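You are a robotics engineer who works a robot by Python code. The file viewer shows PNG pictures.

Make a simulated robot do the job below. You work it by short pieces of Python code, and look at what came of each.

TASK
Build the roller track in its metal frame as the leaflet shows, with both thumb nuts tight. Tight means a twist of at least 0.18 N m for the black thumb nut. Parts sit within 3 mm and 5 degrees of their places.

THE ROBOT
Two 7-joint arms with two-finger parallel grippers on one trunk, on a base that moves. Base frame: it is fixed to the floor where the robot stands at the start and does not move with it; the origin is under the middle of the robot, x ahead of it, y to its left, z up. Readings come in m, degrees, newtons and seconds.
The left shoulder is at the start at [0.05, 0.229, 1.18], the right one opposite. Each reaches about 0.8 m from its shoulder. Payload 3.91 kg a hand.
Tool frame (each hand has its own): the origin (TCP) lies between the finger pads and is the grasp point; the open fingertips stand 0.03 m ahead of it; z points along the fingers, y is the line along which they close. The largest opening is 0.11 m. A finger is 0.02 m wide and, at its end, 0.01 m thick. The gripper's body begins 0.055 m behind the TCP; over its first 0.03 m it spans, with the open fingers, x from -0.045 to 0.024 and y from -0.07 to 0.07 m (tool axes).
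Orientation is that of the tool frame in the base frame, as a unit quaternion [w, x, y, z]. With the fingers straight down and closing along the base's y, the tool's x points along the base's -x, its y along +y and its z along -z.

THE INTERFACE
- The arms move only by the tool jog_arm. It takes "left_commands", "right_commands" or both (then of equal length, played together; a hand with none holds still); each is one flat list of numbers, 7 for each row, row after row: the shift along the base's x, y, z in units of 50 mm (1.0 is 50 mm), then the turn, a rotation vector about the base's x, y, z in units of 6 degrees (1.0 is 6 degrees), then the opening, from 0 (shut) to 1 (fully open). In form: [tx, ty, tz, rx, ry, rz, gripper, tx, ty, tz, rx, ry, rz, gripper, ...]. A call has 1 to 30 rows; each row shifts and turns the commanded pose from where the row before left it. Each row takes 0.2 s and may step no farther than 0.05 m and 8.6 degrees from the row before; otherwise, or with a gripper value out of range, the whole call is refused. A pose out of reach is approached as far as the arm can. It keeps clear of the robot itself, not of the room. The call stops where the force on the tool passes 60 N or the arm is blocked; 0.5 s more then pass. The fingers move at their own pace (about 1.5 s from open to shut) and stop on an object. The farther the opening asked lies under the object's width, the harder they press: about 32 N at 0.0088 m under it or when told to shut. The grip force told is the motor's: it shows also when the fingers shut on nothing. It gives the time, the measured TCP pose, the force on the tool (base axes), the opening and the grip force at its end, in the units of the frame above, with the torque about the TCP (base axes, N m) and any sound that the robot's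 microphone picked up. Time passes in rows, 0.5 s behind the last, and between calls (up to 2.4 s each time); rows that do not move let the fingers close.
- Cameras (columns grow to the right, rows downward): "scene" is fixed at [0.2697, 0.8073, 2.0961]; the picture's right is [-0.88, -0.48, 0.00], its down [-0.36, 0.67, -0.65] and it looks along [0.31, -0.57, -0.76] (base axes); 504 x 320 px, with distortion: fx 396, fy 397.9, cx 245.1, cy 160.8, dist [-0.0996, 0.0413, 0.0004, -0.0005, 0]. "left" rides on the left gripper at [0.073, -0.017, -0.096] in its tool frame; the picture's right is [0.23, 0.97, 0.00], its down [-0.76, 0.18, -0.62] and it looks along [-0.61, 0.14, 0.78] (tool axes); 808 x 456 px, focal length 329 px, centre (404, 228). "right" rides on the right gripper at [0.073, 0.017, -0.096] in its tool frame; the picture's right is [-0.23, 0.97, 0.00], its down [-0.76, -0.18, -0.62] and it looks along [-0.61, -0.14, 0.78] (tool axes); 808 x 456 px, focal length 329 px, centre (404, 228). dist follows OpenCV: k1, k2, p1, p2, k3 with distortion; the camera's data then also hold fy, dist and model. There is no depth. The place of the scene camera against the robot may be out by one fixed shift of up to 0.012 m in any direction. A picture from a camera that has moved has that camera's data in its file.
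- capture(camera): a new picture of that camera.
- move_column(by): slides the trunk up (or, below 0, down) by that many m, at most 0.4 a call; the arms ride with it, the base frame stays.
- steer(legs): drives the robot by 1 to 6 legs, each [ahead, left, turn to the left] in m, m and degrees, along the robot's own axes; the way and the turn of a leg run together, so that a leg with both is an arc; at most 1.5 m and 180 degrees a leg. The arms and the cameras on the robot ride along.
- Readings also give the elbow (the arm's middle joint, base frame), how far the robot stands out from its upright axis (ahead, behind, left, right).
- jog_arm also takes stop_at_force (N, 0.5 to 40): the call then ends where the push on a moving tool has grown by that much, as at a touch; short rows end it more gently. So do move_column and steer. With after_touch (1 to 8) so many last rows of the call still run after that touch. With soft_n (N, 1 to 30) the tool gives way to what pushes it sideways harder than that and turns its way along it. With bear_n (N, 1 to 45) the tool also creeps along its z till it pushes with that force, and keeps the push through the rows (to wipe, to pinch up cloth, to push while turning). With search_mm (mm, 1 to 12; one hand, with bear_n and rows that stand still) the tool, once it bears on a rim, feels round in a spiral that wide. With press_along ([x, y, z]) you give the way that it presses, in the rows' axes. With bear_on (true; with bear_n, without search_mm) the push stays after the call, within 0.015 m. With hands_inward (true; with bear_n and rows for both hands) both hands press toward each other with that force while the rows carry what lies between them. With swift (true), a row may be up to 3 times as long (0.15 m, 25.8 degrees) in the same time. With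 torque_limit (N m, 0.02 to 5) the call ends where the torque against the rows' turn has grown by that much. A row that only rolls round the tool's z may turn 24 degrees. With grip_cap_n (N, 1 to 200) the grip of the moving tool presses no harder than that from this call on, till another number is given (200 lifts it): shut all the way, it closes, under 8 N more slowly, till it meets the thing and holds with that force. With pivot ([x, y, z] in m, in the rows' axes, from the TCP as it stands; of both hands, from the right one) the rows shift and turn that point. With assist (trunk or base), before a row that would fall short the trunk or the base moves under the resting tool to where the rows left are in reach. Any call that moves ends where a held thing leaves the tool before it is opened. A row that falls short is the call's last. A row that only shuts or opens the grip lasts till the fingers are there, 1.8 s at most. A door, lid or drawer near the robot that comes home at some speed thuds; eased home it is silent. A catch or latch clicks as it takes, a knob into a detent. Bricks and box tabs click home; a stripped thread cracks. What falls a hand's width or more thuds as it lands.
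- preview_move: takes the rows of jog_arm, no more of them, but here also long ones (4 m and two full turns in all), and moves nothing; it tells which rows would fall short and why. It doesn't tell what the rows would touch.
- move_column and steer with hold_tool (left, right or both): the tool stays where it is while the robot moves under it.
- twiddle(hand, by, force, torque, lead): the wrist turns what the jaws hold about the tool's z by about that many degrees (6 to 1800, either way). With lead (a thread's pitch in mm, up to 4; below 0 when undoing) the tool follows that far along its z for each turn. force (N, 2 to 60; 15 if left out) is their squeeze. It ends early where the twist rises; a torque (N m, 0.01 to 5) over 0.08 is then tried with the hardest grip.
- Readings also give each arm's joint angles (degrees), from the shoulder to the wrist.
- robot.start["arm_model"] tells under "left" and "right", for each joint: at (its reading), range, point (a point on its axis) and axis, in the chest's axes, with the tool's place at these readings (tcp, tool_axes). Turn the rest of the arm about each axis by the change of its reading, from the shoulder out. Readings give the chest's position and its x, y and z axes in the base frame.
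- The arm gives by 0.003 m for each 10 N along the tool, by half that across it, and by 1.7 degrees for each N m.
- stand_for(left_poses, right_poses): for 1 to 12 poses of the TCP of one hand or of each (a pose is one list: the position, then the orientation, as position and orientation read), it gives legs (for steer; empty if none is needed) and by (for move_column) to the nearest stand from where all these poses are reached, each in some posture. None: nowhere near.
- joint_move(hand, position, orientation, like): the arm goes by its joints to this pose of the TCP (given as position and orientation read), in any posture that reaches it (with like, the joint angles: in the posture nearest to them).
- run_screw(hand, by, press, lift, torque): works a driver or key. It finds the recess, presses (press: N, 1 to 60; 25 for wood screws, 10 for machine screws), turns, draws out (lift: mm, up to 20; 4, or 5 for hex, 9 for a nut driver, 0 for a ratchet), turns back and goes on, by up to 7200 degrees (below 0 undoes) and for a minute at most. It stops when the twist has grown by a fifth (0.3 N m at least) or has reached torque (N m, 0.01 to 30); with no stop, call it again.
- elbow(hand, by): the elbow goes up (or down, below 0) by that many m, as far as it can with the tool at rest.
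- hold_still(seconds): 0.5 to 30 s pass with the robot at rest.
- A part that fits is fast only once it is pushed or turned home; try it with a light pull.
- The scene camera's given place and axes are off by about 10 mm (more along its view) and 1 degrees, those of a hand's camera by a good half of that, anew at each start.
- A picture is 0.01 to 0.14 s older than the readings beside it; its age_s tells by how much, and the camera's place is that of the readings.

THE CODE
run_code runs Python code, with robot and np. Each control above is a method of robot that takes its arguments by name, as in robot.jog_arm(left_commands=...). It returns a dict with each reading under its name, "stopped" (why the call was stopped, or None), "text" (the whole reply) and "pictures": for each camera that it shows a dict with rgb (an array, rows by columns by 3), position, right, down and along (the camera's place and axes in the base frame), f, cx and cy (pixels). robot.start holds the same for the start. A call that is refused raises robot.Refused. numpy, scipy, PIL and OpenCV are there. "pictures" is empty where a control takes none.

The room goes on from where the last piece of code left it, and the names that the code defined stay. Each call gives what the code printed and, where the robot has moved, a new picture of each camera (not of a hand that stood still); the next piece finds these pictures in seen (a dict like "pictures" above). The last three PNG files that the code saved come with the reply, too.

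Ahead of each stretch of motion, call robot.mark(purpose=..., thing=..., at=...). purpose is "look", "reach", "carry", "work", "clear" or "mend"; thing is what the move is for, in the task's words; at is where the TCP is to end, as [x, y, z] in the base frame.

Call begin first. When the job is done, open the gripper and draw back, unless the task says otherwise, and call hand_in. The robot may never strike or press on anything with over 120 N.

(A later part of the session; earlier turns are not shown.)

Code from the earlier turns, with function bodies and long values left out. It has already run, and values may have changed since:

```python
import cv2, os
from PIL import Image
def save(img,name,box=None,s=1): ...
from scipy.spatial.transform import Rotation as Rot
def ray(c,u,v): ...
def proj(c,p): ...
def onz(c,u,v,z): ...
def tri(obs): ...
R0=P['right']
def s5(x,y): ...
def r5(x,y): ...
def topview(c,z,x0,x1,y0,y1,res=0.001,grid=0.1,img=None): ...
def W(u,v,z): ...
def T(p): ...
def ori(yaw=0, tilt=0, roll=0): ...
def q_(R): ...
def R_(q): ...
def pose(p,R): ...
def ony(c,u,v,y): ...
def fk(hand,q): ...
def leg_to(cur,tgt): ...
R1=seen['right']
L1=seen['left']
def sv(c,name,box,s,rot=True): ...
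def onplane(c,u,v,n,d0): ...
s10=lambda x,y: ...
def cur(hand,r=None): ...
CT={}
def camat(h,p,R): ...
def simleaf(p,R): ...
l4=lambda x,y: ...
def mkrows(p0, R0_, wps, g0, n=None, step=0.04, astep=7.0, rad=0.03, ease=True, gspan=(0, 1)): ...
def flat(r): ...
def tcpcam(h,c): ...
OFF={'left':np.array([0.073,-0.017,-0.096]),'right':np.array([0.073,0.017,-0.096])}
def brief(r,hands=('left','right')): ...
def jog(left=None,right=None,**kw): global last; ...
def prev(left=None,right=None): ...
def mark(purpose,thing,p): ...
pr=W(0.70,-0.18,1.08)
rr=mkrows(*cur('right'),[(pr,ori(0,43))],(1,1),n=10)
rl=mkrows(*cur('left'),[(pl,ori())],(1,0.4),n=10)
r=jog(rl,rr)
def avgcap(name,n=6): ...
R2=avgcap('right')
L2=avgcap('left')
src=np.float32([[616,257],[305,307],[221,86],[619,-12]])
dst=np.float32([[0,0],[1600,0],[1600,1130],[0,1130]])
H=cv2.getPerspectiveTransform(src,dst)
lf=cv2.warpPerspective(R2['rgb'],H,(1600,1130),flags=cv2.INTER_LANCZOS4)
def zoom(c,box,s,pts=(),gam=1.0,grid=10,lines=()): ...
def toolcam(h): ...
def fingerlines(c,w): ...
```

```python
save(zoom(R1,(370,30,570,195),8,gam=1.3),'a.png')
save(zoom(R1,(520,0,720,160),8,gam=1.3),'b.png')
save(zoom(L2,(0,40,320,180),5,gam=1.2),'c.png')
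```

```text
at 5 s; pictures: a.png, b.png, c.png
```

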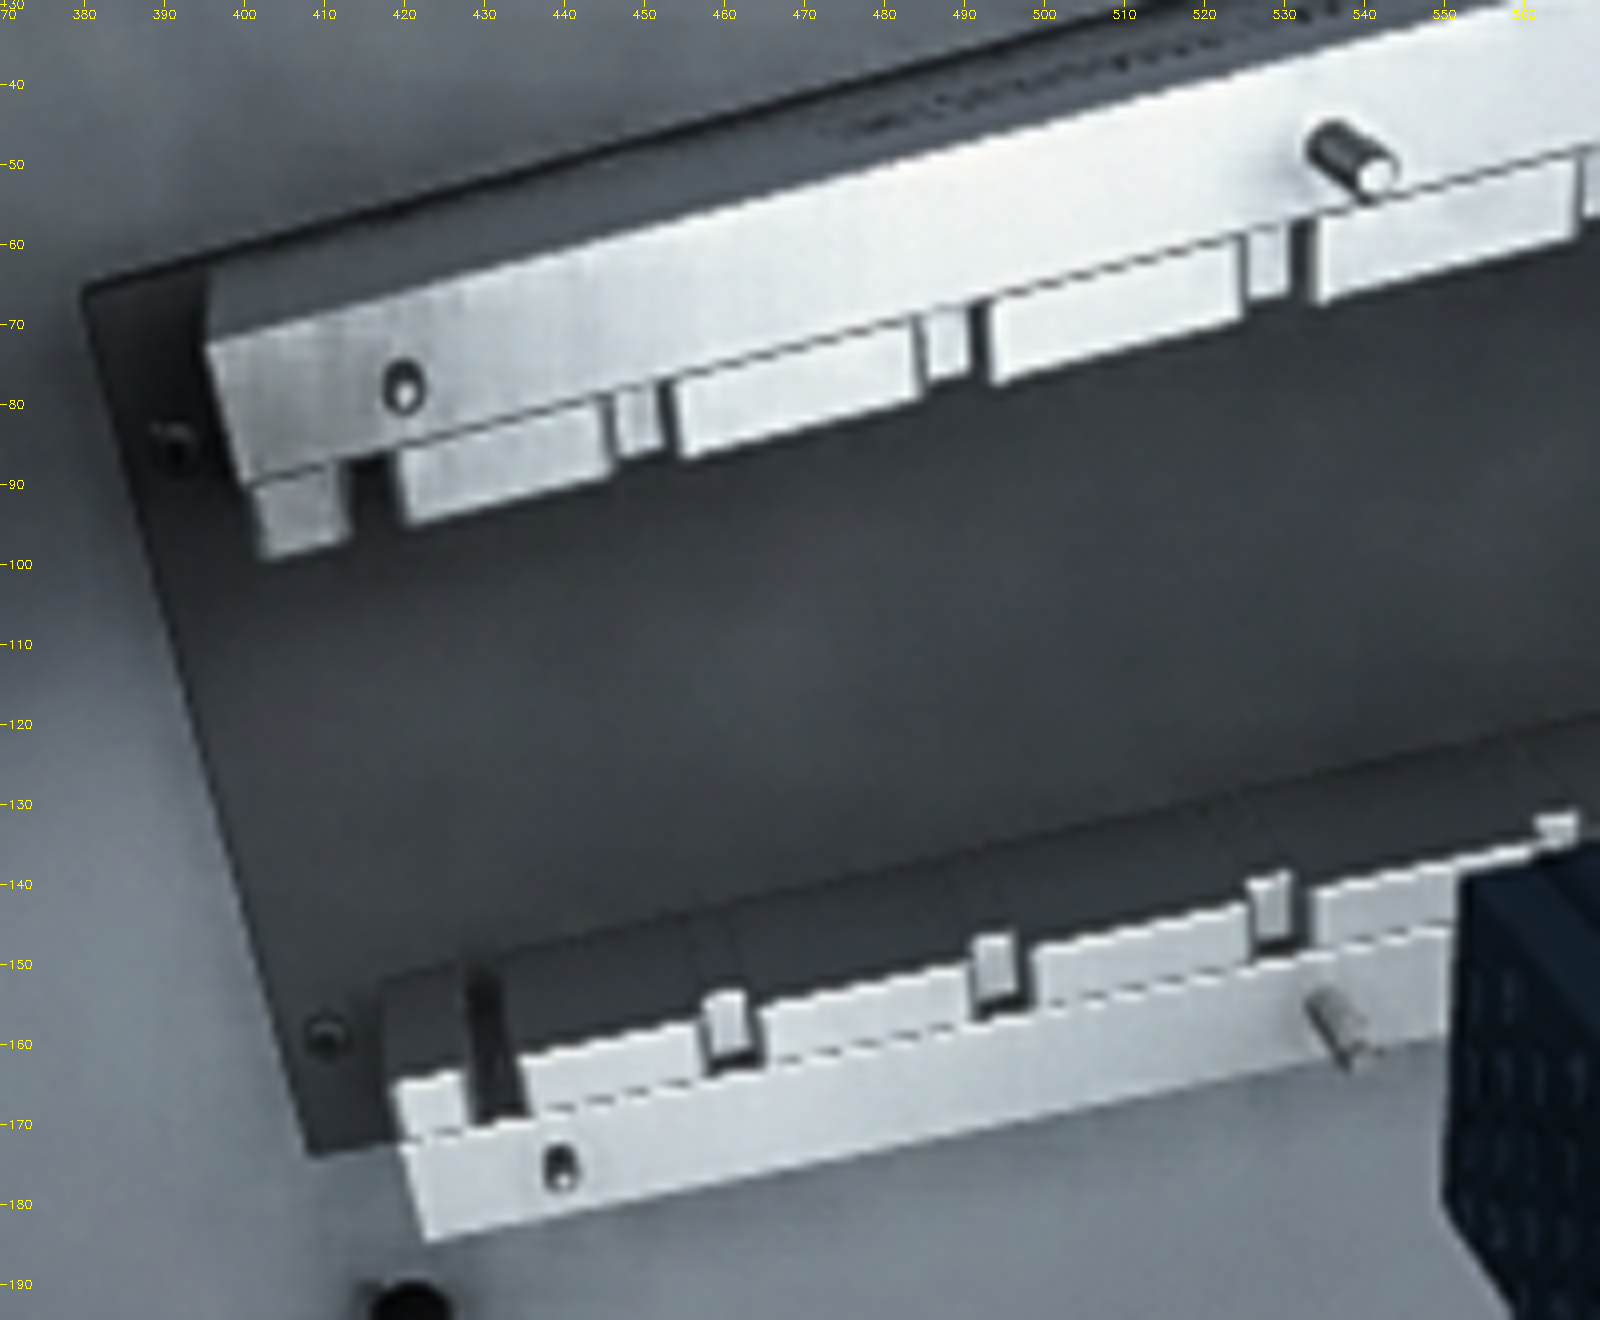

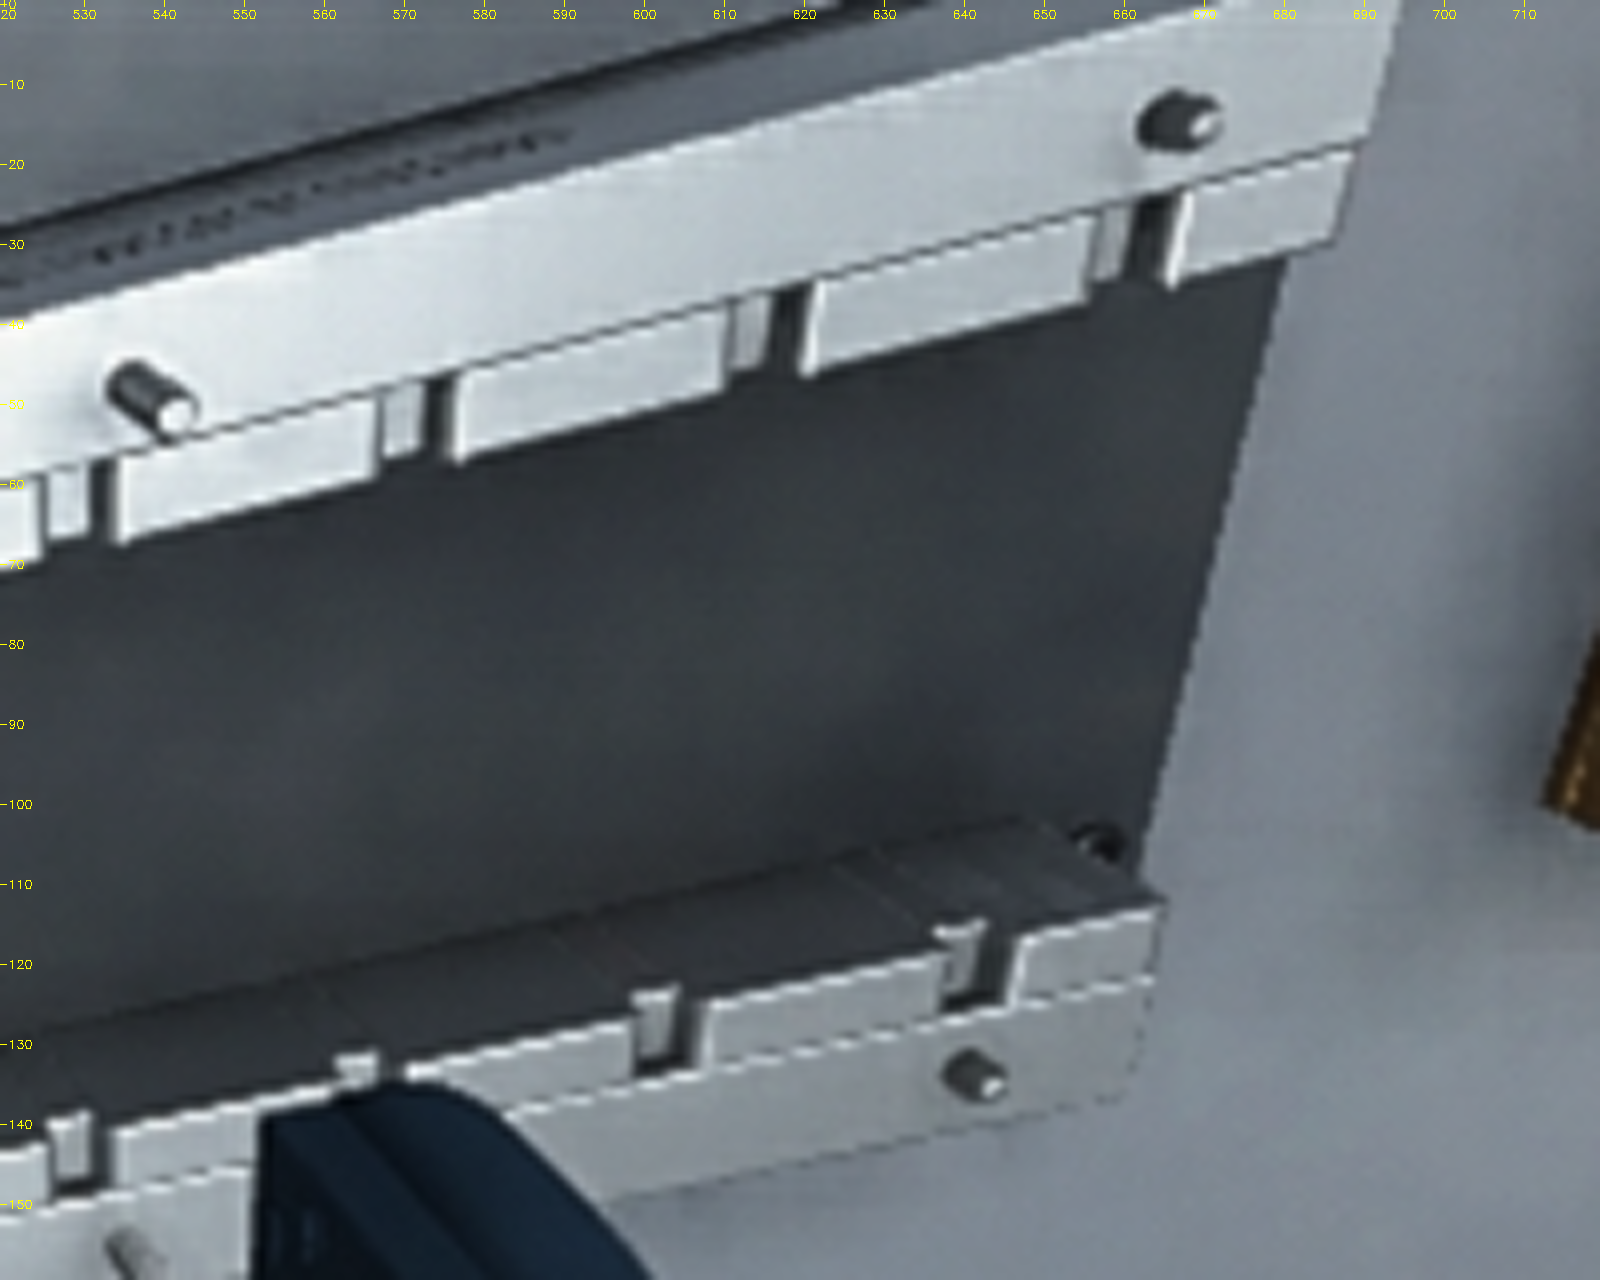

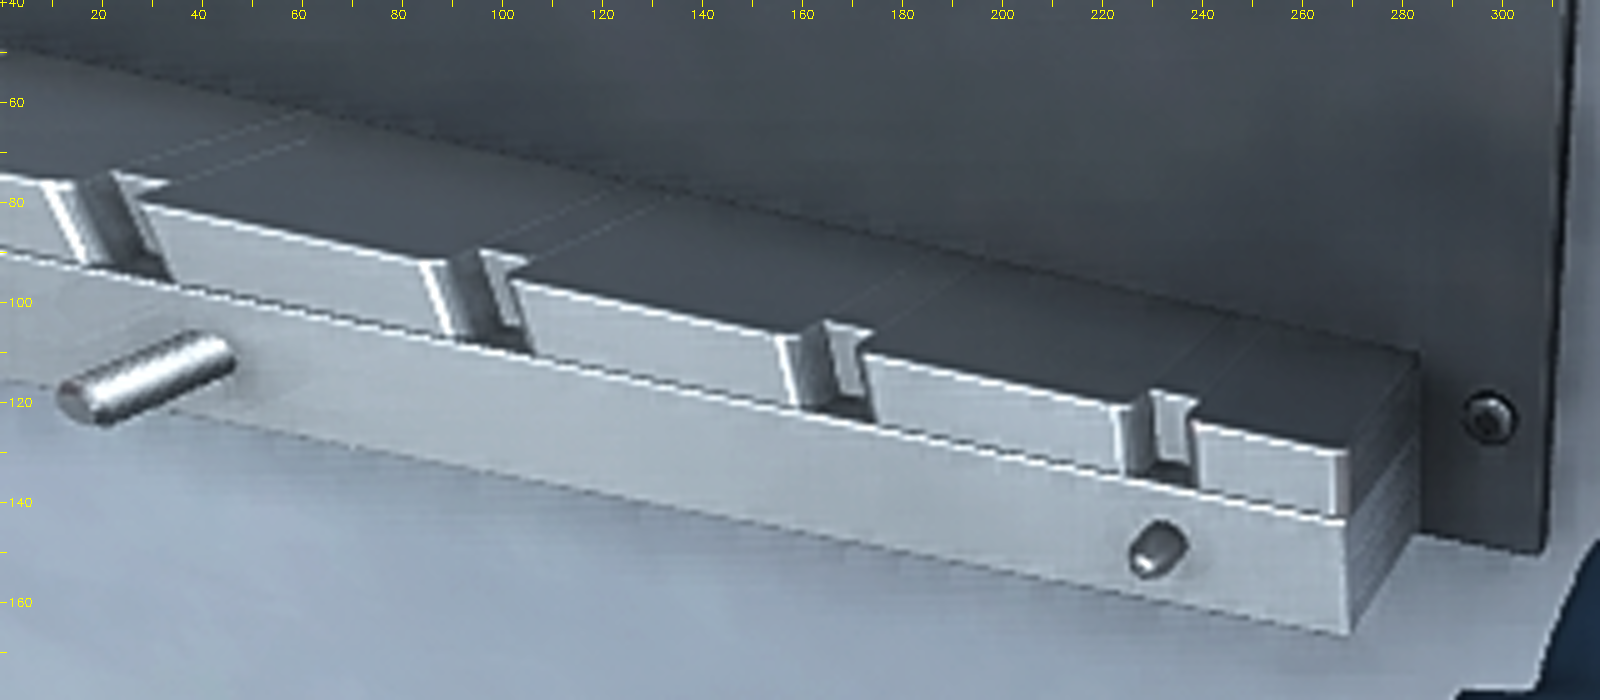

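```python
save(zoom(L2,(370,0,620,215),6),'a.png')
save(zoom(L2,(570,30,808,240),6),'b.png')
save(zoom(L1,(0,0,260,200),6),'c.png')
```

```text
at 5 s; pictures: a.png, b.png, c.png
```

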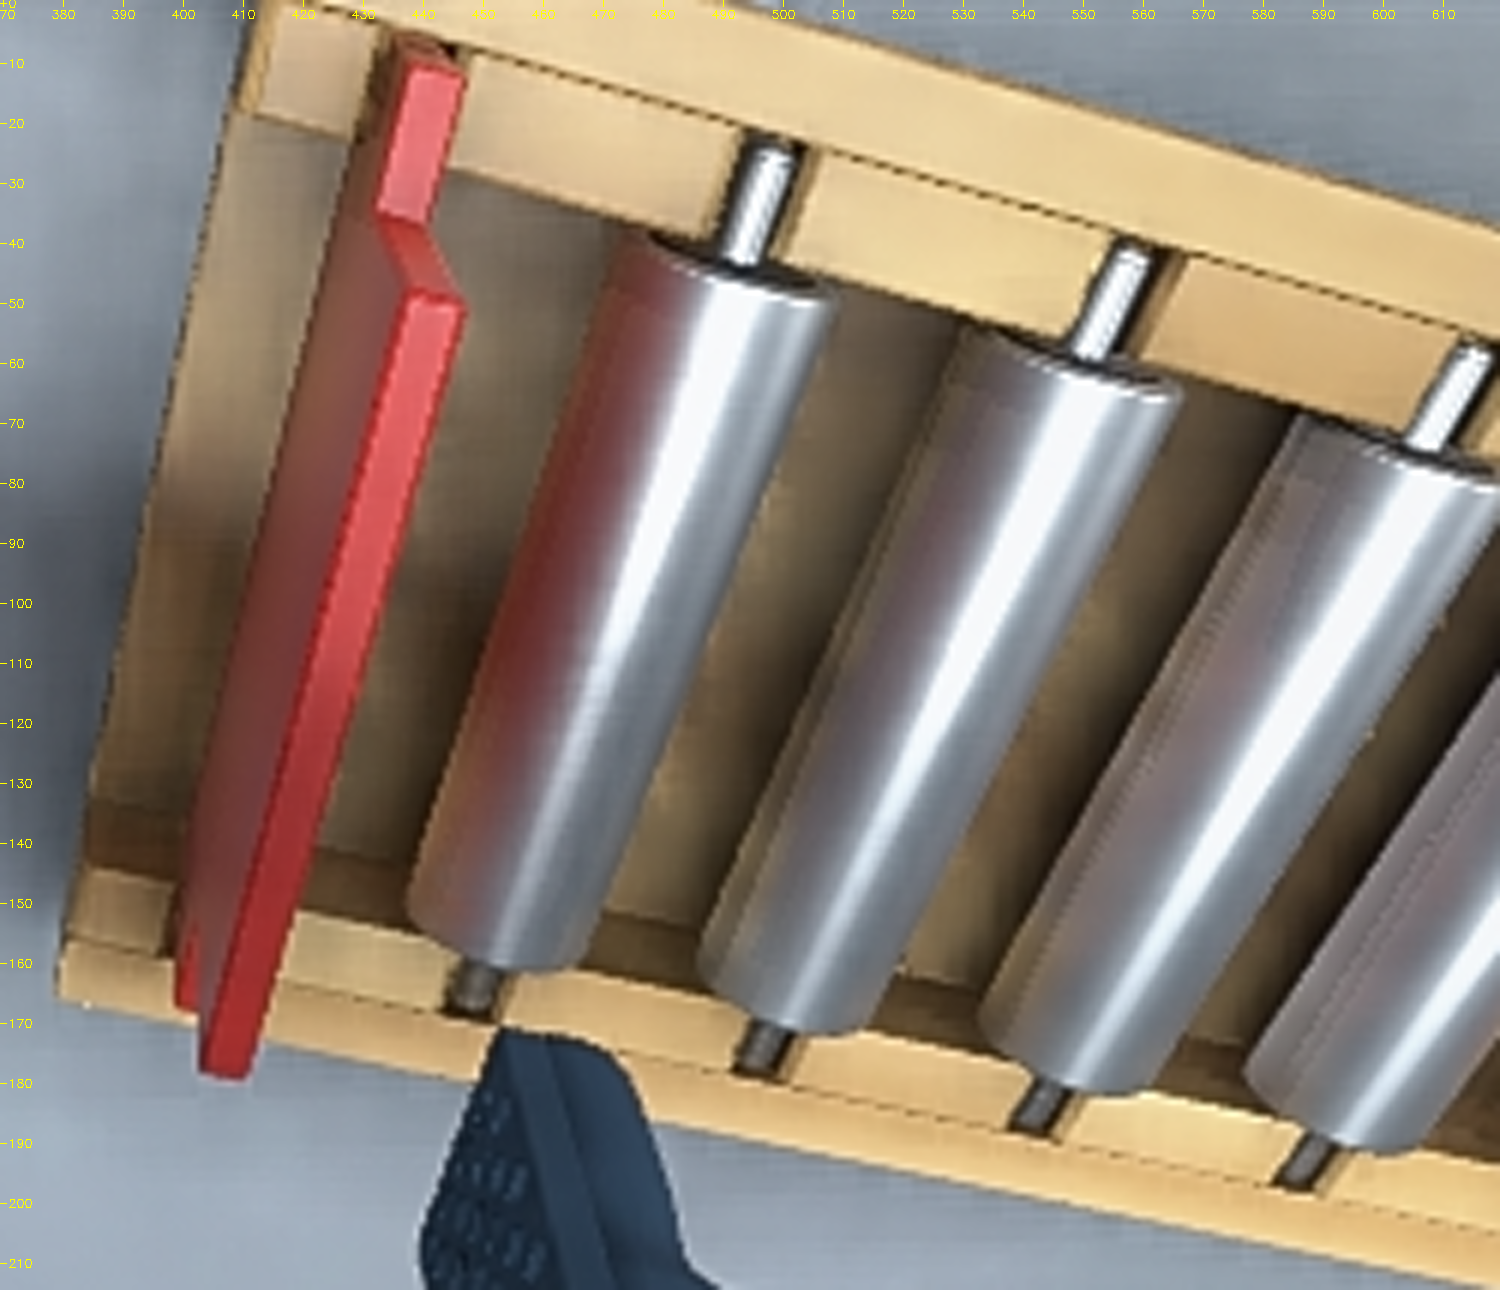

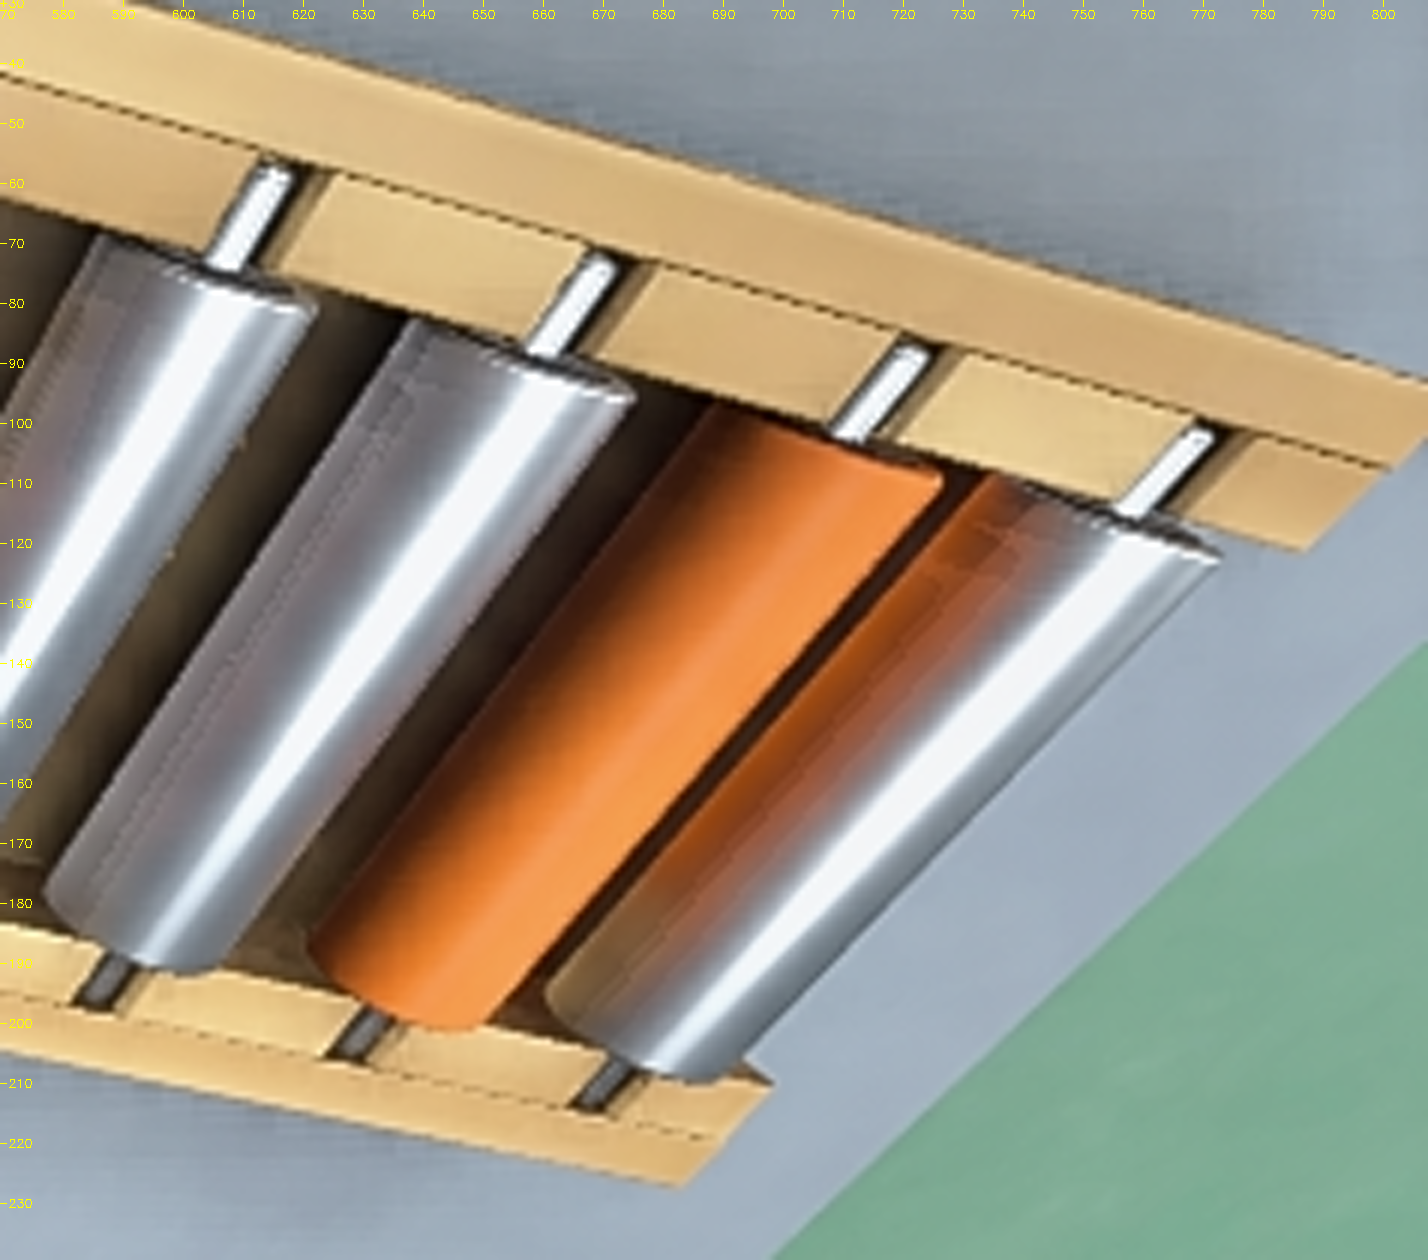

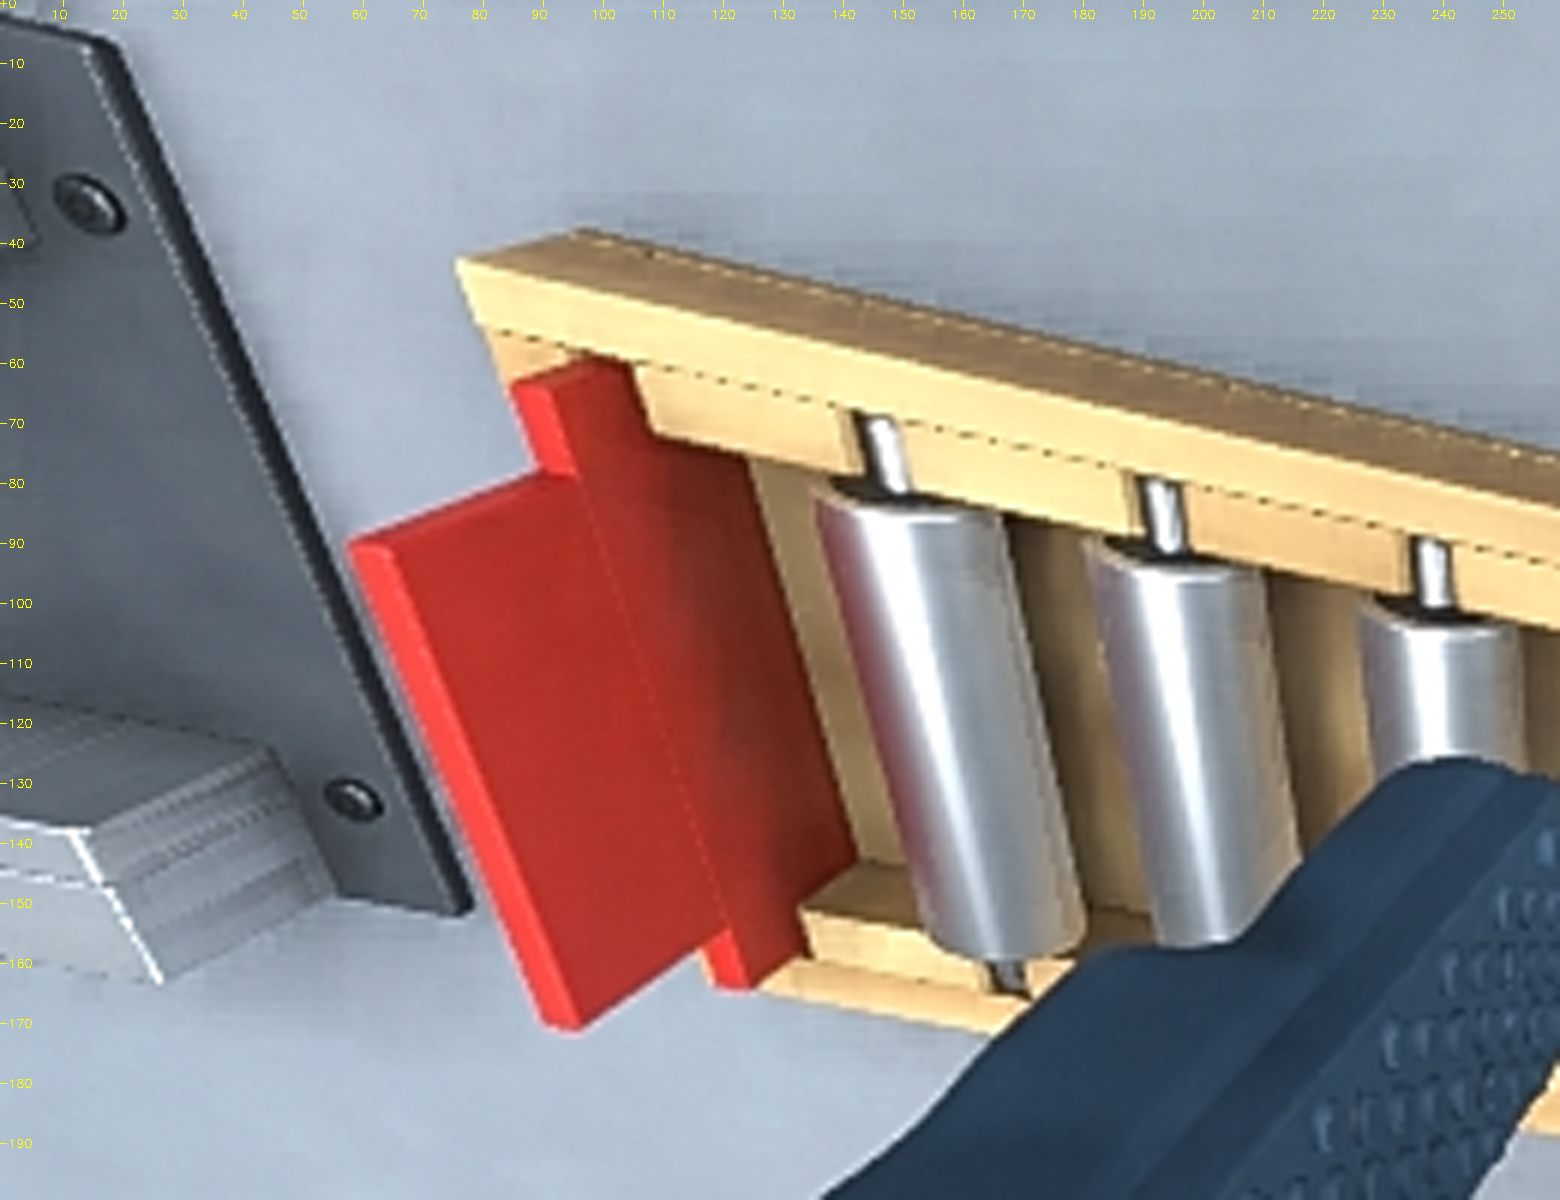

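```python
bl=[(115,314),(262,331),(555,367),(653,379)];br=[(171,391),(269,380),(556,347),(700,331)]
row=lambda c,bs:np.hstack([zoom(c,(x-25,y-20,x+25,y+20),8,gam=0.6) for x,y in bs])
save(np.vstack([row(L2,bl),row(R1,br)]),'a.png')
save(zoom(R1,(200,180,640,320),3.6),'b.png')
save(zoom(R2,(170,0,808,110),2.5,gam=0.8),'c.png')
```

```text
at 5 s; pictures: a.png, b.png, c.png
```

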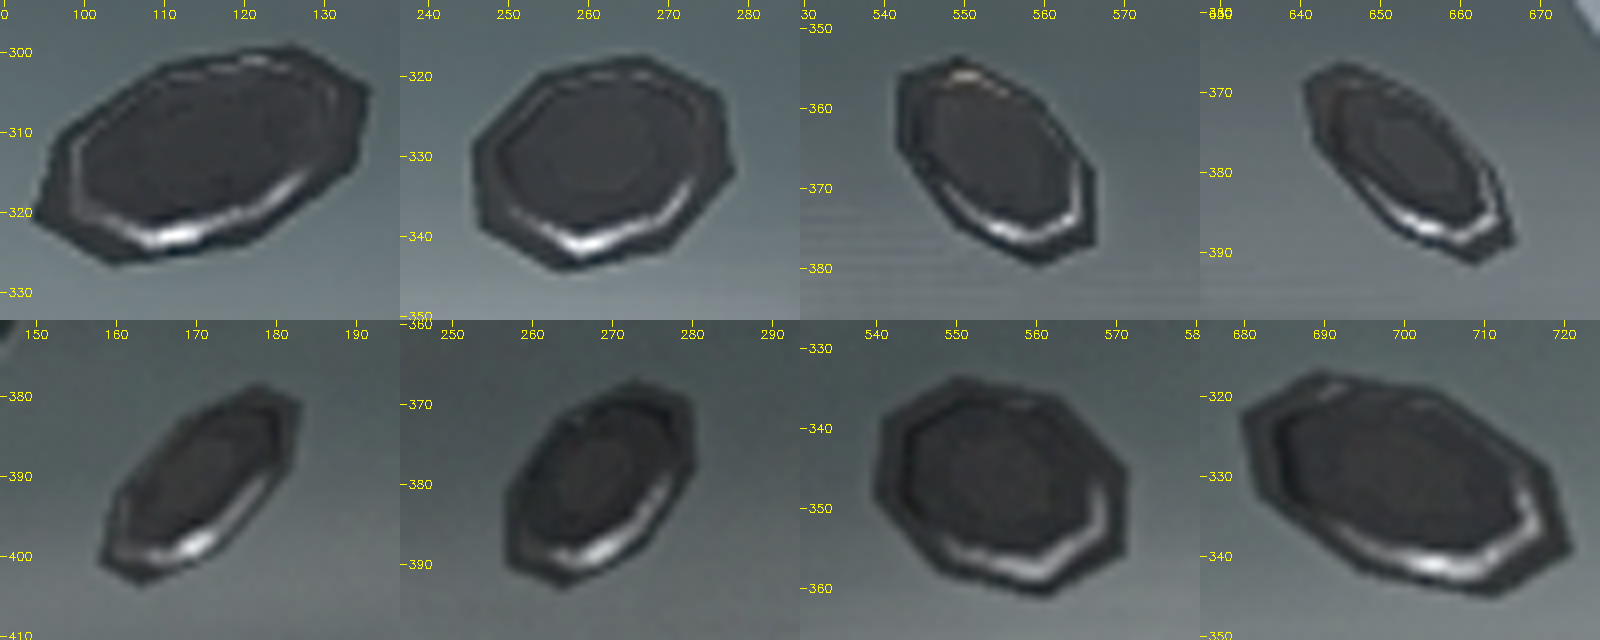

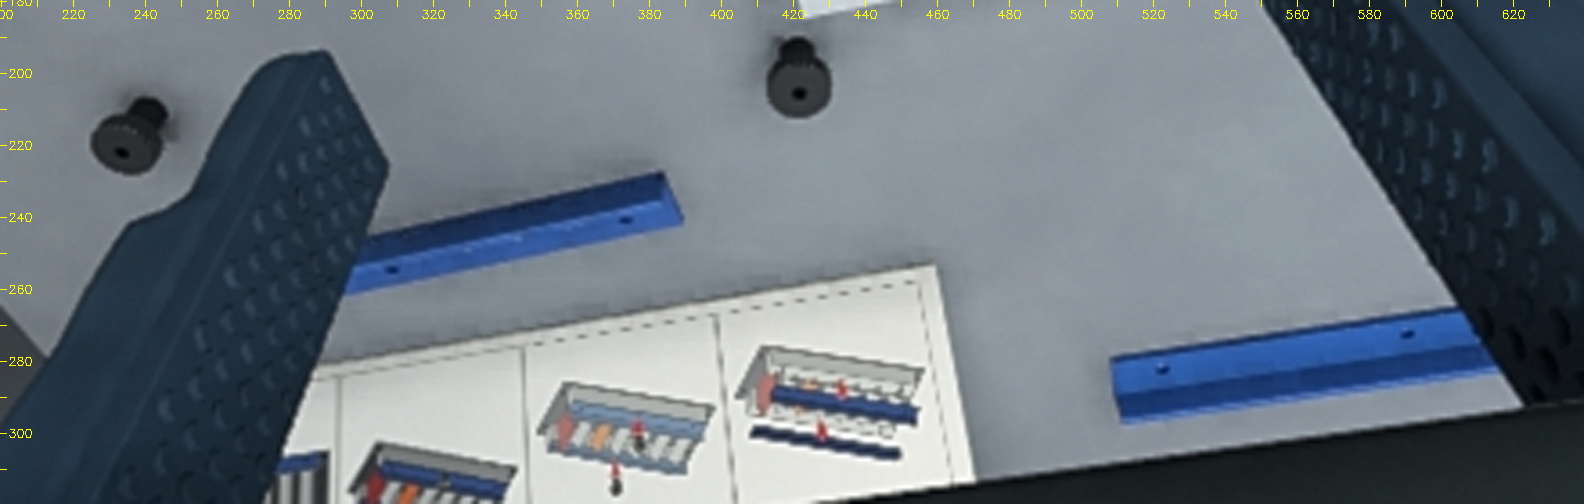

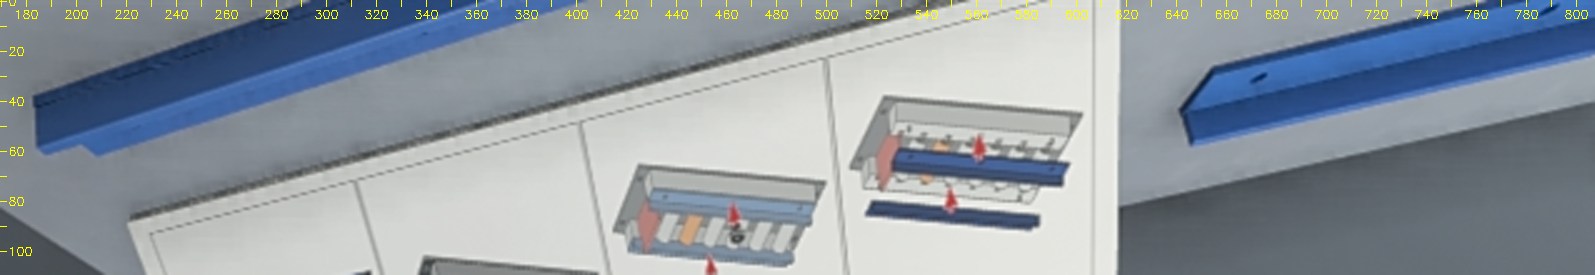

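```python
from scipy.optimize import least_squares
PAR={};PRI={}
def par(n,v,sig=1.0): PAR[n]=float(v);PRI[n]=(float(v),sig)
for h in 'LR':
    for k in 'xyz': par(h+'t'+k,0,0.004);par(h+'r'+k,0,0.008)
# nominal camera axes in the tool frame (mirror pair)
def orth(A):
    u_,_,vt=np.linalg.svd(A);return u_@vt
AR=orth(CT['right'][1]);AL=np.diag([1,-1,1])@AR@np.diag([-1,1,1])
CT['left']=(OFF['left'],AL);CT['right']=(OFF['right'],AR)
PICS={};OBS=[]
def addpic(n,c,h):
    p,M=tcpcam(h,c);PICS[n]=dict(c=c,h=h,p=p,M=M.as_matrix())
    for k in 'xyz': par(n+'_t'+k,0,0.0003);par(n+'_r'+k,0,0.0008)
def toolcamfit(h,q=None):
    q=q or PAR;H=h[0].upper()
    A=Rot.from_rotvec([q[H+'r'+k] for k in 'xyz']).as_matrix()@CT[h][1]
    return dict(position=OFF[h]+np.array([q[H+'t'+k] for k in 'xyz']),right=A[:,0],down=A[:,1],along=A[:,2],f=329.2,cx=403.5,cy=227.5)
def toolpose(n,q=None):
    q=q or PAR;d=PICS[n]
    return d['p']+np.array([q[n+'_t'+k] for k in 'xyz']),Rot.from_rotvec([q[n+'_r'+k] for k in 'xyz']).as_matrix()@d['M']
def camfit(n,q=None):
    q=q or PAR;d=PICS[n];t=toolcamfit(d['h'],q);p,M=toolpose(n,q)
    return dict(position=p+M@t['position'],right=M@t['right'],down=M@t['down'],along=M@t['along'],f=329.2,cx=403.5,cy=227.5,rgb=d['c']['rgb'])
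def loc(q,o,b,a,z):
    y=q[o+'y'];c,s=np.cos(y),np.sin(y)
    return W(q[o+'u']+c*b-s*a,q[o+'v']+s*b+c*a,z)
def ob(pic,zb,items,sig=0.4):
    x0,y0,s=zb
    for (X,Y),e in items: OBS.append((pic,'pt',np.array([x0+X/s-0.5,y0+Y/s-0.5]),compile(e,e,'eval'),sig))
def obl(pic,zb,items,sig=0.4):
    x0,y0,s=zb
    for (X,Y),e in items: OBS.append((pic,'ln',np.array([x0+X/s-0.5,y0+Y/s-0.5]),compile(e,e,'eval'),sig))
def env(q):
    E=dict(q);E['np']=np;E['W']=W
    E['F']=lambda b,a,z:loc(q,'f',b,a,z);E['Tr']=lambda b,a,z:loc(q,'t',b,a,z)
    E['Pl']=lambda b,a,z:loc(q,'p',b,a+q['ptl']*(z-0.9),z)
    E['S1']=lambda b,a,z:loc(q,'s1',b,a,z);E['S2']=lambda b,a,z:loc(q,'s2',-b,a,z)
    E['O']=lambda o,b,a,z:loc(q,o,b,a,z)
    return E
def resid(q,detail=False):
    E=env(q);cams={n:camfit(n,q) for n in PICS};out=[];det=[]
    for h in ('left','right'): cams[h]=toolcamfit(h,q)
    for pic,kind,uv,e,sig in OBS:
        c=cams[pic];val=eval(e,E)
        if kind=='pt': r=proj(c,val)[0]-uv
        elif kind=='ln':
            a,b=proj(c,val);d=(b-a)/np.linalg.norm(b-a);r=np.array([d[0]*(uv-a)[1]-d[1]*(uv-a)[0]])
        else:
            r=np.atleast_1d(val)
        out.append(r/sig);det.append((pic,e.co_filename,r))
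    if detail: return det
    return np.concatenate(out+[np.array([(q[k]-PRI[k][0])/PRI[k][1] for k in q])])
SD={}
def solve(free=None,show=1.2):
    ks=list(free or PAR);x0=np.array([PAR[k] for k in ks])
    def f(x):
        q=dict(PAR);q.update(zip(ks,x));return resid(q)
    r=least_squares(f,x0,loss='soft_l1',f_scale=2.0,x_scale=0.001,max_nfev=25)
    PAR.update(zip(ks,map(float,r.x)));C=np.linalg.inv(r.jac.T@r.jac);SD.update(zip(ks,np.sqrt(np.diag(C))))
    det=resid(PAR,True);print('rms px',np.sqrt(np.mean(np.concatenate([d[2] for d in det])**2)).round(3))
    for d in det:
        if np.abs(d[2]).max()>show: print('  ',d[0],d[1],d[2].round(1))
def showp(ks): print(', '.join('%s=%.2f(%.2f)'%(k,PAR[k]*1000,SD.get(k,0)*1000) for k in (ks.split() if isinstance(ks,str) else ks)))
for n,c,h in [('R0',R0,'right'),('R1',R1,'right'),('R2',R2,'right'),('L1',L1,'left'),('L2',L2,'left')]: addpic(n,c,h)
for k,v in dict(zt=0.86,fu=0.64,fv=0.14,fy=0,Lp=0.155,Wp=0.07,zp=0.863,Lr=0.14,Wo=0.068,Wi=0.04,zr=0.9,a0=-0.085,pn=0.04,hn=0.004,zn=0.893,asl=-0.12,hs=0.004,Lpin=0.115,Bp=0.06,zpin=0.908,zstud=0.92,Lsc=0.148,Bsc=0.05,zsc=0.865,
  tu=0.66,tv=0.49,ty=0,Lt=0.14,Wt=0.06,Wti=0.04,ztr=0.885,pu=0.65,pv=0.365,py=0,ptl=0,ph=0.0025,zpt=0.925,Lpt=0.038,zps=0.9,Lps=0.05,
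  s1u=0.98,s1v=0.23,s1y=0,s2u=0.82,s2v=-0.22,s2y=0,Ls=0.14,bf=0.02,be=0.01,hfl=0.018,ts=0.003,n1u=0.75,n1v=-0.01,n2u=0.72,n2v=-0.29,hnut=0.03,
  fx=0.01,ftap=0,bx=0.024,bz=-0.06,by1=0.03,by2=0.055).items(): par(k,v,0.05)
par('fz',0.03,0.001);par('fd',0.001,0.001);par('fx',0.01,0.001);par('ts',0.003,0.001)
ob('R1',(370,30,8),[((82,297),'F(-Wp,-Lp,zp)'),((310,1159),'F(Wp,-Lp,zp)'),((207,343),'F(-Wo,-Lr,zr)'),((263,563),'F(-Wi,-Lr,zr)'),((391,1081),'F(Wi,-Lr,zr)'),((425,1243),'F(Wo,-Lr,zr)'),((380,981),'F(Wi,-Lr,zp)'),
 ((351,540),'F(-Wi,asl-hs,zr)'),((403,527),'F(-Wi,asl+hs,zr)'),((466,1069),'F(Wi,asl-hs,zr)'),((517,1057),'F(Wi,asl+hs,zr)'),
 ((615,472),'F(-Wi,a0-hn,zr)'),((678,461),'F(-Wi,a0+hn,zr)'),((924,398),'F(-Wi,a0+pn-hn,zr)'),((990,386),'F(-Wi,a0+pn+hn,zr)'),((1244,320),'F(-Wi,a0+2*pn-hn,zr)'),((1313,306),'F(-Wi,a0+2*pn+hn,zr)'),
 ((699,1017),'F(Wi,a0-hn,zr)'),((757,1006),'F(Wi,a0+hn,zr)'),((969,962),'F(Wi,a0+pn-hn,zr)'),((1029,949),'F(Wi,a0+pn+hn,zr)'),((1247,902),'F(Wi,a0+2*pn-hn,zr)'),((1311,888),'F(Wi,a0+2*pn+hn,zr)'),
 ((723,991),'F(Wi,a0,zn)'),((993,933),'F(Wi,a0+pn,zn)'),((1269,873),'F(Wi,a0+2*pn,zn)'),((1556,813),'F(Wi,a0+3*pn,zn)'),
 ((405,394),'F(-Bp,-Lpin,zpin)'),((563,1175),'F(Bp,-Lpin,zpin)'),((1376,174),'F(-Bp,0,zstud)'),((1333,146),'F(-Bp,0,zr)'),((1352,1050),'F(Bp,0,zstud)'),((175,448),'F(-Bsc,-Lsc,zsc)'),((325,1036),'F(Bsc,-Lsc,zsc)')])
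ob('R1',(520,0,8),[((1335,240),'F(-Wi,Lr,zr)'),((1167,900),'F(Wi,Lr,zr)'),((1131,1097),'F(Wo,Lr,zr)'),((379,479),'F(-Wi,a0+3*pn-hn,zr)'),((453,466),'F(-Wi,a0+3*pn+hn,zr)'),((726,391),'F(-Wi,a0+4*pn-hn,zr)'),((801,380),'F(-Wi,a0+4*pn+hn,zr)'),((1088,300),'F(-Wi,a0+5*pn-hn,zr)'),((1166,291),'F(-Wi,a0+5*pn+hn,zr)'),
 ((633,1018),'F(Wi,a0+4*pn-hn,zr)'),((702,1002),'F(Wi,a0+4*pn+hn,zr)'),((945,952),'F(Wi,a0+5*pn-hn,zr)'),((1017,935),'F(Wi,a0+5*pn+hn,zr)'),((655,989),'F(Wi,a0+4*pn,zn)'),((958,924),'F(Wi,a0+5*pn,zn)'),((1203,123),'F(-Bp,Lpin,zpin)'),((990,1084),'F(Bp,Lpin,zpin)'),((1098,843),'F(Bsc,Lsc,zsc)')])
ob('L2',(0,40,5),[((1348,451),'F(Wi,Lr,zr)'),((1349,635),'F(Wo,Lr,zr)'),((1418,354),'F(Wi,Lr,zp)'),((1419,537),'F(Wo,Lr,zp)'),((1541,553),'F(Wp,Lp,zp)'),((1490,418),'F(Bsc,Lsc,zsc)'),((1145,564),'F(Bp,Lpin,zpin)'),((1165,543),'F(Bp,Lpin,zr)'),((76,403),'F(Bp,0,zstud)'),((212,352),'F(Bp,0,zr)'),
 ((1113,405),'F(Wi,a0+5*pn-hn,zr)'),((1199,422),'F(Wi,a0+5*pn+hn,zr)'),((776,335),'F(Wi,a0+4*pn-hn,zr)'),((869,352),'F(Wi,a0+4*pn+hn,zr)'),((418,259),'F(Wi,a0+3*pn-hn,zr)'),((516,279),'F(Wi,a0+3*pn+hn,zr)'),((39,180),'F(Wi,a0+2*pn-hn,zr)'),((146,201),'F(Wi,a0+2*pn+hn,zr)'),
 ((1174,395),'F(Wi,a0+5*pn,zn)'),((847,326),'F(Wi,a0+4*pn,zn)'),((505,254),'F(Wi,a0+3*pn,zn)'),((141,178),'F(Wi,a0+2*pn,zn)')],0.5)
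ob('L1',(0,0,6),[((84,42),'F(-Wp,Lp,zp)'),((452,916),'F(Wp,Lp,zp)'),((88,203),'F(-Bsc,Lsc,zsc)'),((353,800),'F(Bsc,Lsc,zsc)'),((76,830),'F(Wi,Lr,zr)'),((162,983),'F(Wo,Lr,zr)'),((268,750),'F(Wi,Lr,zp)'),((337,898),'F(Wo,Lr,zp)'),((473,908),'F(Wp,Lp,zt)'),
 ((455,260),'Tr(-Wt,-Lt,ztr)'),((582,227),'Tr(-Wt,-Lt,zt)'),
 ((346,540),'Pl(-Lpt,-ph,zpt)'),((392,546),'Pl(-Lpt,ph,zpt)'),((541,1026),'Pl(Lpt,-ph,zpt)'),((584,1033),'Pl(Lpt,ph,zpt)'),((510,381),'Pl(-Lps,-ph,zps)'),((551,390),'Pl(-Lps,ph,zps)'),((541,468),'Pl(-Lpt,-ph,zps)'),((577,477),'Pl(-Lpt,ph,zps)'),((716,989),'Pl(Lps,-ph,zps)'),((755,992),'Pl(Lps,ph,zps)'),((728,929),'Pl(Lpt,ph,zps)')],0.5)
ob('L1',(40,20,4),[((1400,377),'Tr(-Wt,Lt,ztr)'),((1402,342),'Tr(-Wt,Lt,zt)'),((1324,755),'Tr(Wt,Lt,ztr)'),((1386,447),'Tr(-Wti,Lt,ztr)'),((1335,703),'Tr(Wti,Lt,ztr)')],0.5)
ob('L2',(370,0,6),[((57,1000),'Tr(Wt,-Lt,ztr)'),((403,288),'Pl(-Lpt,-ph,zpt)'),((468,304),'Pl(-Lpt,ph,zpt)'),((198,1073),'Pl(Lpt,-ph,zpt)'),((250,1080),'Pl(Lpt,ph,zpt)'),((411,62),'Pl(-Lps,-ph,zps)'),((468,72),'Pl(-Lps,ph,zps)'),((376,215),'Pl(-Lpt,-ph,zps)'),((428,226),'Pl(-Lpt,ph,zps)'),((174,1005),'Pl(Lps,-ph,zps)')],0.5)
ob('L2',(570,30,6),[((683,1188),'Tr(Wt,Lt,ztr)'),((1306,552),'Tr(-Wti,Lt,ztr)'),((775,1083),'Tr(Wti,Lt,ztr)')],0.5)
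ob('R0',(350,180,5),[((152,122),'F(-Wp,-Lp,zp)'),((118,452),'F(Wp,-Lp,zp)'),((207,213),'F(-Wo,-Lr,zr)'),((202,290),'F(-Wi,-Lr,zr)'),((1155,318),'F(-Wo,Lr,zr)'),((1115,385),'F(-Wi,Lr,zr)'),((174,481),'F(Wi,-Lr,zr)'),((167,537),'F(Wo,-Lr,zr)'),((1000,557),'F(Wi,Lr,zr)'),((975,610),'F(Wo,Lr,zr)'),((172,187),'F(-Bsc,-Lsc,zsc)'),((145,411),'F(Bsc,-Lsc,zsc)'),((992,495),'F(Bsc,Lsc,zsc)'),((692,335),'F(-Bp,0,zstud)'),((591,598),'F(Bp,0,zstud)'),((132,583),'W(n1u,n1v,zt+hnut)')],0.6)
ob('R1',(200,180,3.6),[((1162,369),'S1(0,-Lpin,zt+ts)'),((1408,334),'S1(0,0,zt+ts)'),((1111,359),'S1(-be,-Ls,zt+ts)'),((1121,424),'S1(bf,-Ls,zt+hfl)'),((626,220),'S2(0,Lpin,zt+ts)'),((392,270),'S2(0,0,zt+ts)'),((684,221),'S2(-be,Ls,zt+ts)'),((662,172),'S2(bf,Ls,zt)'),((799,93),'W(n1u,n1v,zt+hnut)'),((122,152),'W(n2u,n2v,zt+hnut)')],0.5)
ob('R2',(170,0,2.5),[((1259,78),'S1(0,-Lpin,zt+ts)'),((1551,10),'S1(0,0,zt+ts)'),((1213,71),'S1(-be,-Ls,zt+ts)'),((1182,111),'S1(bf-ts,-Ls,zt+ts)'),((1191,145),'S1(bf,-Ls,zt+hfl)'),((33,97),'S2(bf,-Ls,zt)'),((36,147),'S2(bf,-Ls,zt+hfl)'),((97,156),'S2(-be,-Ls,zt+ts)')],0.7)
ob('left',(230,130,5),[((578,92),'(fx,-0.022-fd,fz)'),((1116,205),'(fx,0.022+fd,fz)'),((1049,385),'(-fx,0.022+fd,fz)')],0.6)
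ob('left',(130,110,5),[((655,103),'(fx,-0.055-fd,fz)'),((661,315),'(-fx,-0.055-fd,fz)')],0.6)
ob('left',(490,170,5),[((172,82),'(fx,0.055+fd,fz)'),((81,248),'(-fx,0.055+fd,fz)')],0.6)
ob('right',(170,180,5),[((606,71),'(fx,-0.0549-fd,fz)'),((691,235),'(-fx,-0.0549-fd,fz)')],0.6)
ob('right',(530,120,5),[((112,98),'(fx,0.0549+fd,fz)'),((102,302),'(-fx,0.0549+fd,fz)')],0.6)
fe=lambda y:'[(-fx,%s,fz),(-fx-ftap,%s,-0.03)]'%(y,y)
obl('left',(130,110,5),[((325,833),fe('-0.055-fd'))],0.7);obl('left',(490,170,5),[((299,786),fe('0.055+fd'))],0.7);obl('left',(230,130,5),[((1133,915),fe('0.022+fd'))],0.7)
obl('right',(170,180,5),[((474,805),fe('-0.0549-fd'))],0.7);obl('right',(530,120,5),[((468,862),fe('0.0549+fd'))],0.7)
for h,bs in (('left',[(114.9,312.9),(261.9,330.8),(554.0,366.5),(653.8,378.9)]),('right',[(170.5,391.1),(268.5,380.1),(555.5,347.4),(700.4,331.0)])):
    ob(h,(0.5,0.5,1),list(zip(bs,['(bx,-by2,bz)','(bx,-by1,bz)','(bx,by1,bz)','(bx,by2,bz)'])),0.4)
import time;t0=time.time();solve();print(time.time()-t0)
showp([k for k in PAR if '_' not in k])
print({n:[round(PAR[n+'_'+a+k]*1000,2) for a in 'tr' for k in 'xyz'] for n in PICS})
```

```text
rms px 0.59
   R1 F(Bp,0,zstud) [1.3 0.6]
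   L2 F(Wo,Lr,zp) [-0.1 -2.1]
   L2 F(Wi,a0+5*pn+hn,zr) [-1.4 -0.3]
   L2 F(Wi,a0+4*pn+hn,zr) [-1.9 -0.1]
   L2 F(Wi,a0+3*pn+hn,zr) [-1.6 -0.1]
   L2 F(Wi,a0+2*pn+hn,zr) [-2.2 -0. ]
   R1 S2(-be,Ls,zt+ts) [0.3 3.4]
   R1 S2(bf,Ls,zt) [1.8 2.3]
   R2 S1(-be,-Ls,zt+ts) [2.1 1.1]
   R2 S1(bf-ts,-Ls,zt+ts) [2.4 0.1]
   R2 S2(bf,-Ls,zt) [-0.3 -1.5]
35.16166043281555
Ltx=-0.30(0.42), Lrx=-7.66(0.83), Lty=2.96(0.17), Lry=-5.23(1.69), Ltz=-2.69(1.22), Lrz=0.05(1.01), Rtx=3.10(0.43), Rrx=10.04(0.86), Rty=-4.02(0.15), Rry=-2.28(1.60), Rtz=-1.89(1.21), Rrz=5.39(1.01), zt=857.22(1.36), fu=642.12(0.63), fv=133.68(0.37), fy=3.05(1.06), Lp=164.22(0.32), Wp=72.78(0.27), zp=861.64(1.33), Lr=144.33(0.23), Wo=71.47(0.25), Wi=41.81(0.10), zr=899.77(1.28), a0=-89.94(0.22), pn=41.93(0.07), hn=4.89(0.10), zn=892.80(1.30), asl=-127.51(0.32), hs=3.88(0.25), Lpin=119.71(0.23), Bp=60.57(0.17), zpin=907.65(1.32), zstud=918.98(1.33), Lsc=155.90(0.28), Bsc=49.62(0.23), zsc=862.49(1.34), tu=641.41(0.65), tv=502.65(0.62), ty=2.70(1.54), Lt=144.25(0.35), Wt=61.84(0.28), Wti=41.83(0.26), ztr=881.33(1.35), pu=641.58(0.60), pv=375.02(0.48), py=1.04(2.45), ptl=-0.13(4.86), ph=2.77(0.08), zpt=933.82(1.29), Lpt=38.59(0.15), zps=897.56(1.31), Lps=51.24(0.20), s1u=982.98(1.75), s1v=242.65(1.03), s1y=0.47(8.24), s2u=828.34(1.46), s2v=-233.81(1.04), s2y=6.92(7.76), Ls=143.34(0.64), bf=17.63(1.05), be=11.89(1.18), hfl=21.33(0.87), ts=3.83(0.73), n1u=751.73(3.14), n1v=-19.37(0.83), n2u=717.18(2.61), n2v=-296.19(3.41), hnut=34.17(3.82), fx=9.65(0.10), ftap=0.01(0.27), bx=23.86(0.43), bz=-68.56(1.22), by1=25.25(0.20), by2=46.11(0.35), fz=26.73(1.38), fd=1.43(0.26)
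{'R0': [-0.14, 0.14, 0.36, -0.08, -3.22, 0.48], 'R1': [-0.21, 0.21, -0.15, 0.53, 0.79, 0.07], 'R2': [-0.52, -0.53, -0.05, 3.04, -0.12, -0.51], 'L1': [0.29, -1.33, 0.07, -1.23, -0.56, 0.51], 'L2': [-0.53, 0.67, -0.11, 1.05, 0.26, -0.45]}
at 5 s; pictures: none, as the robot has not moved
```

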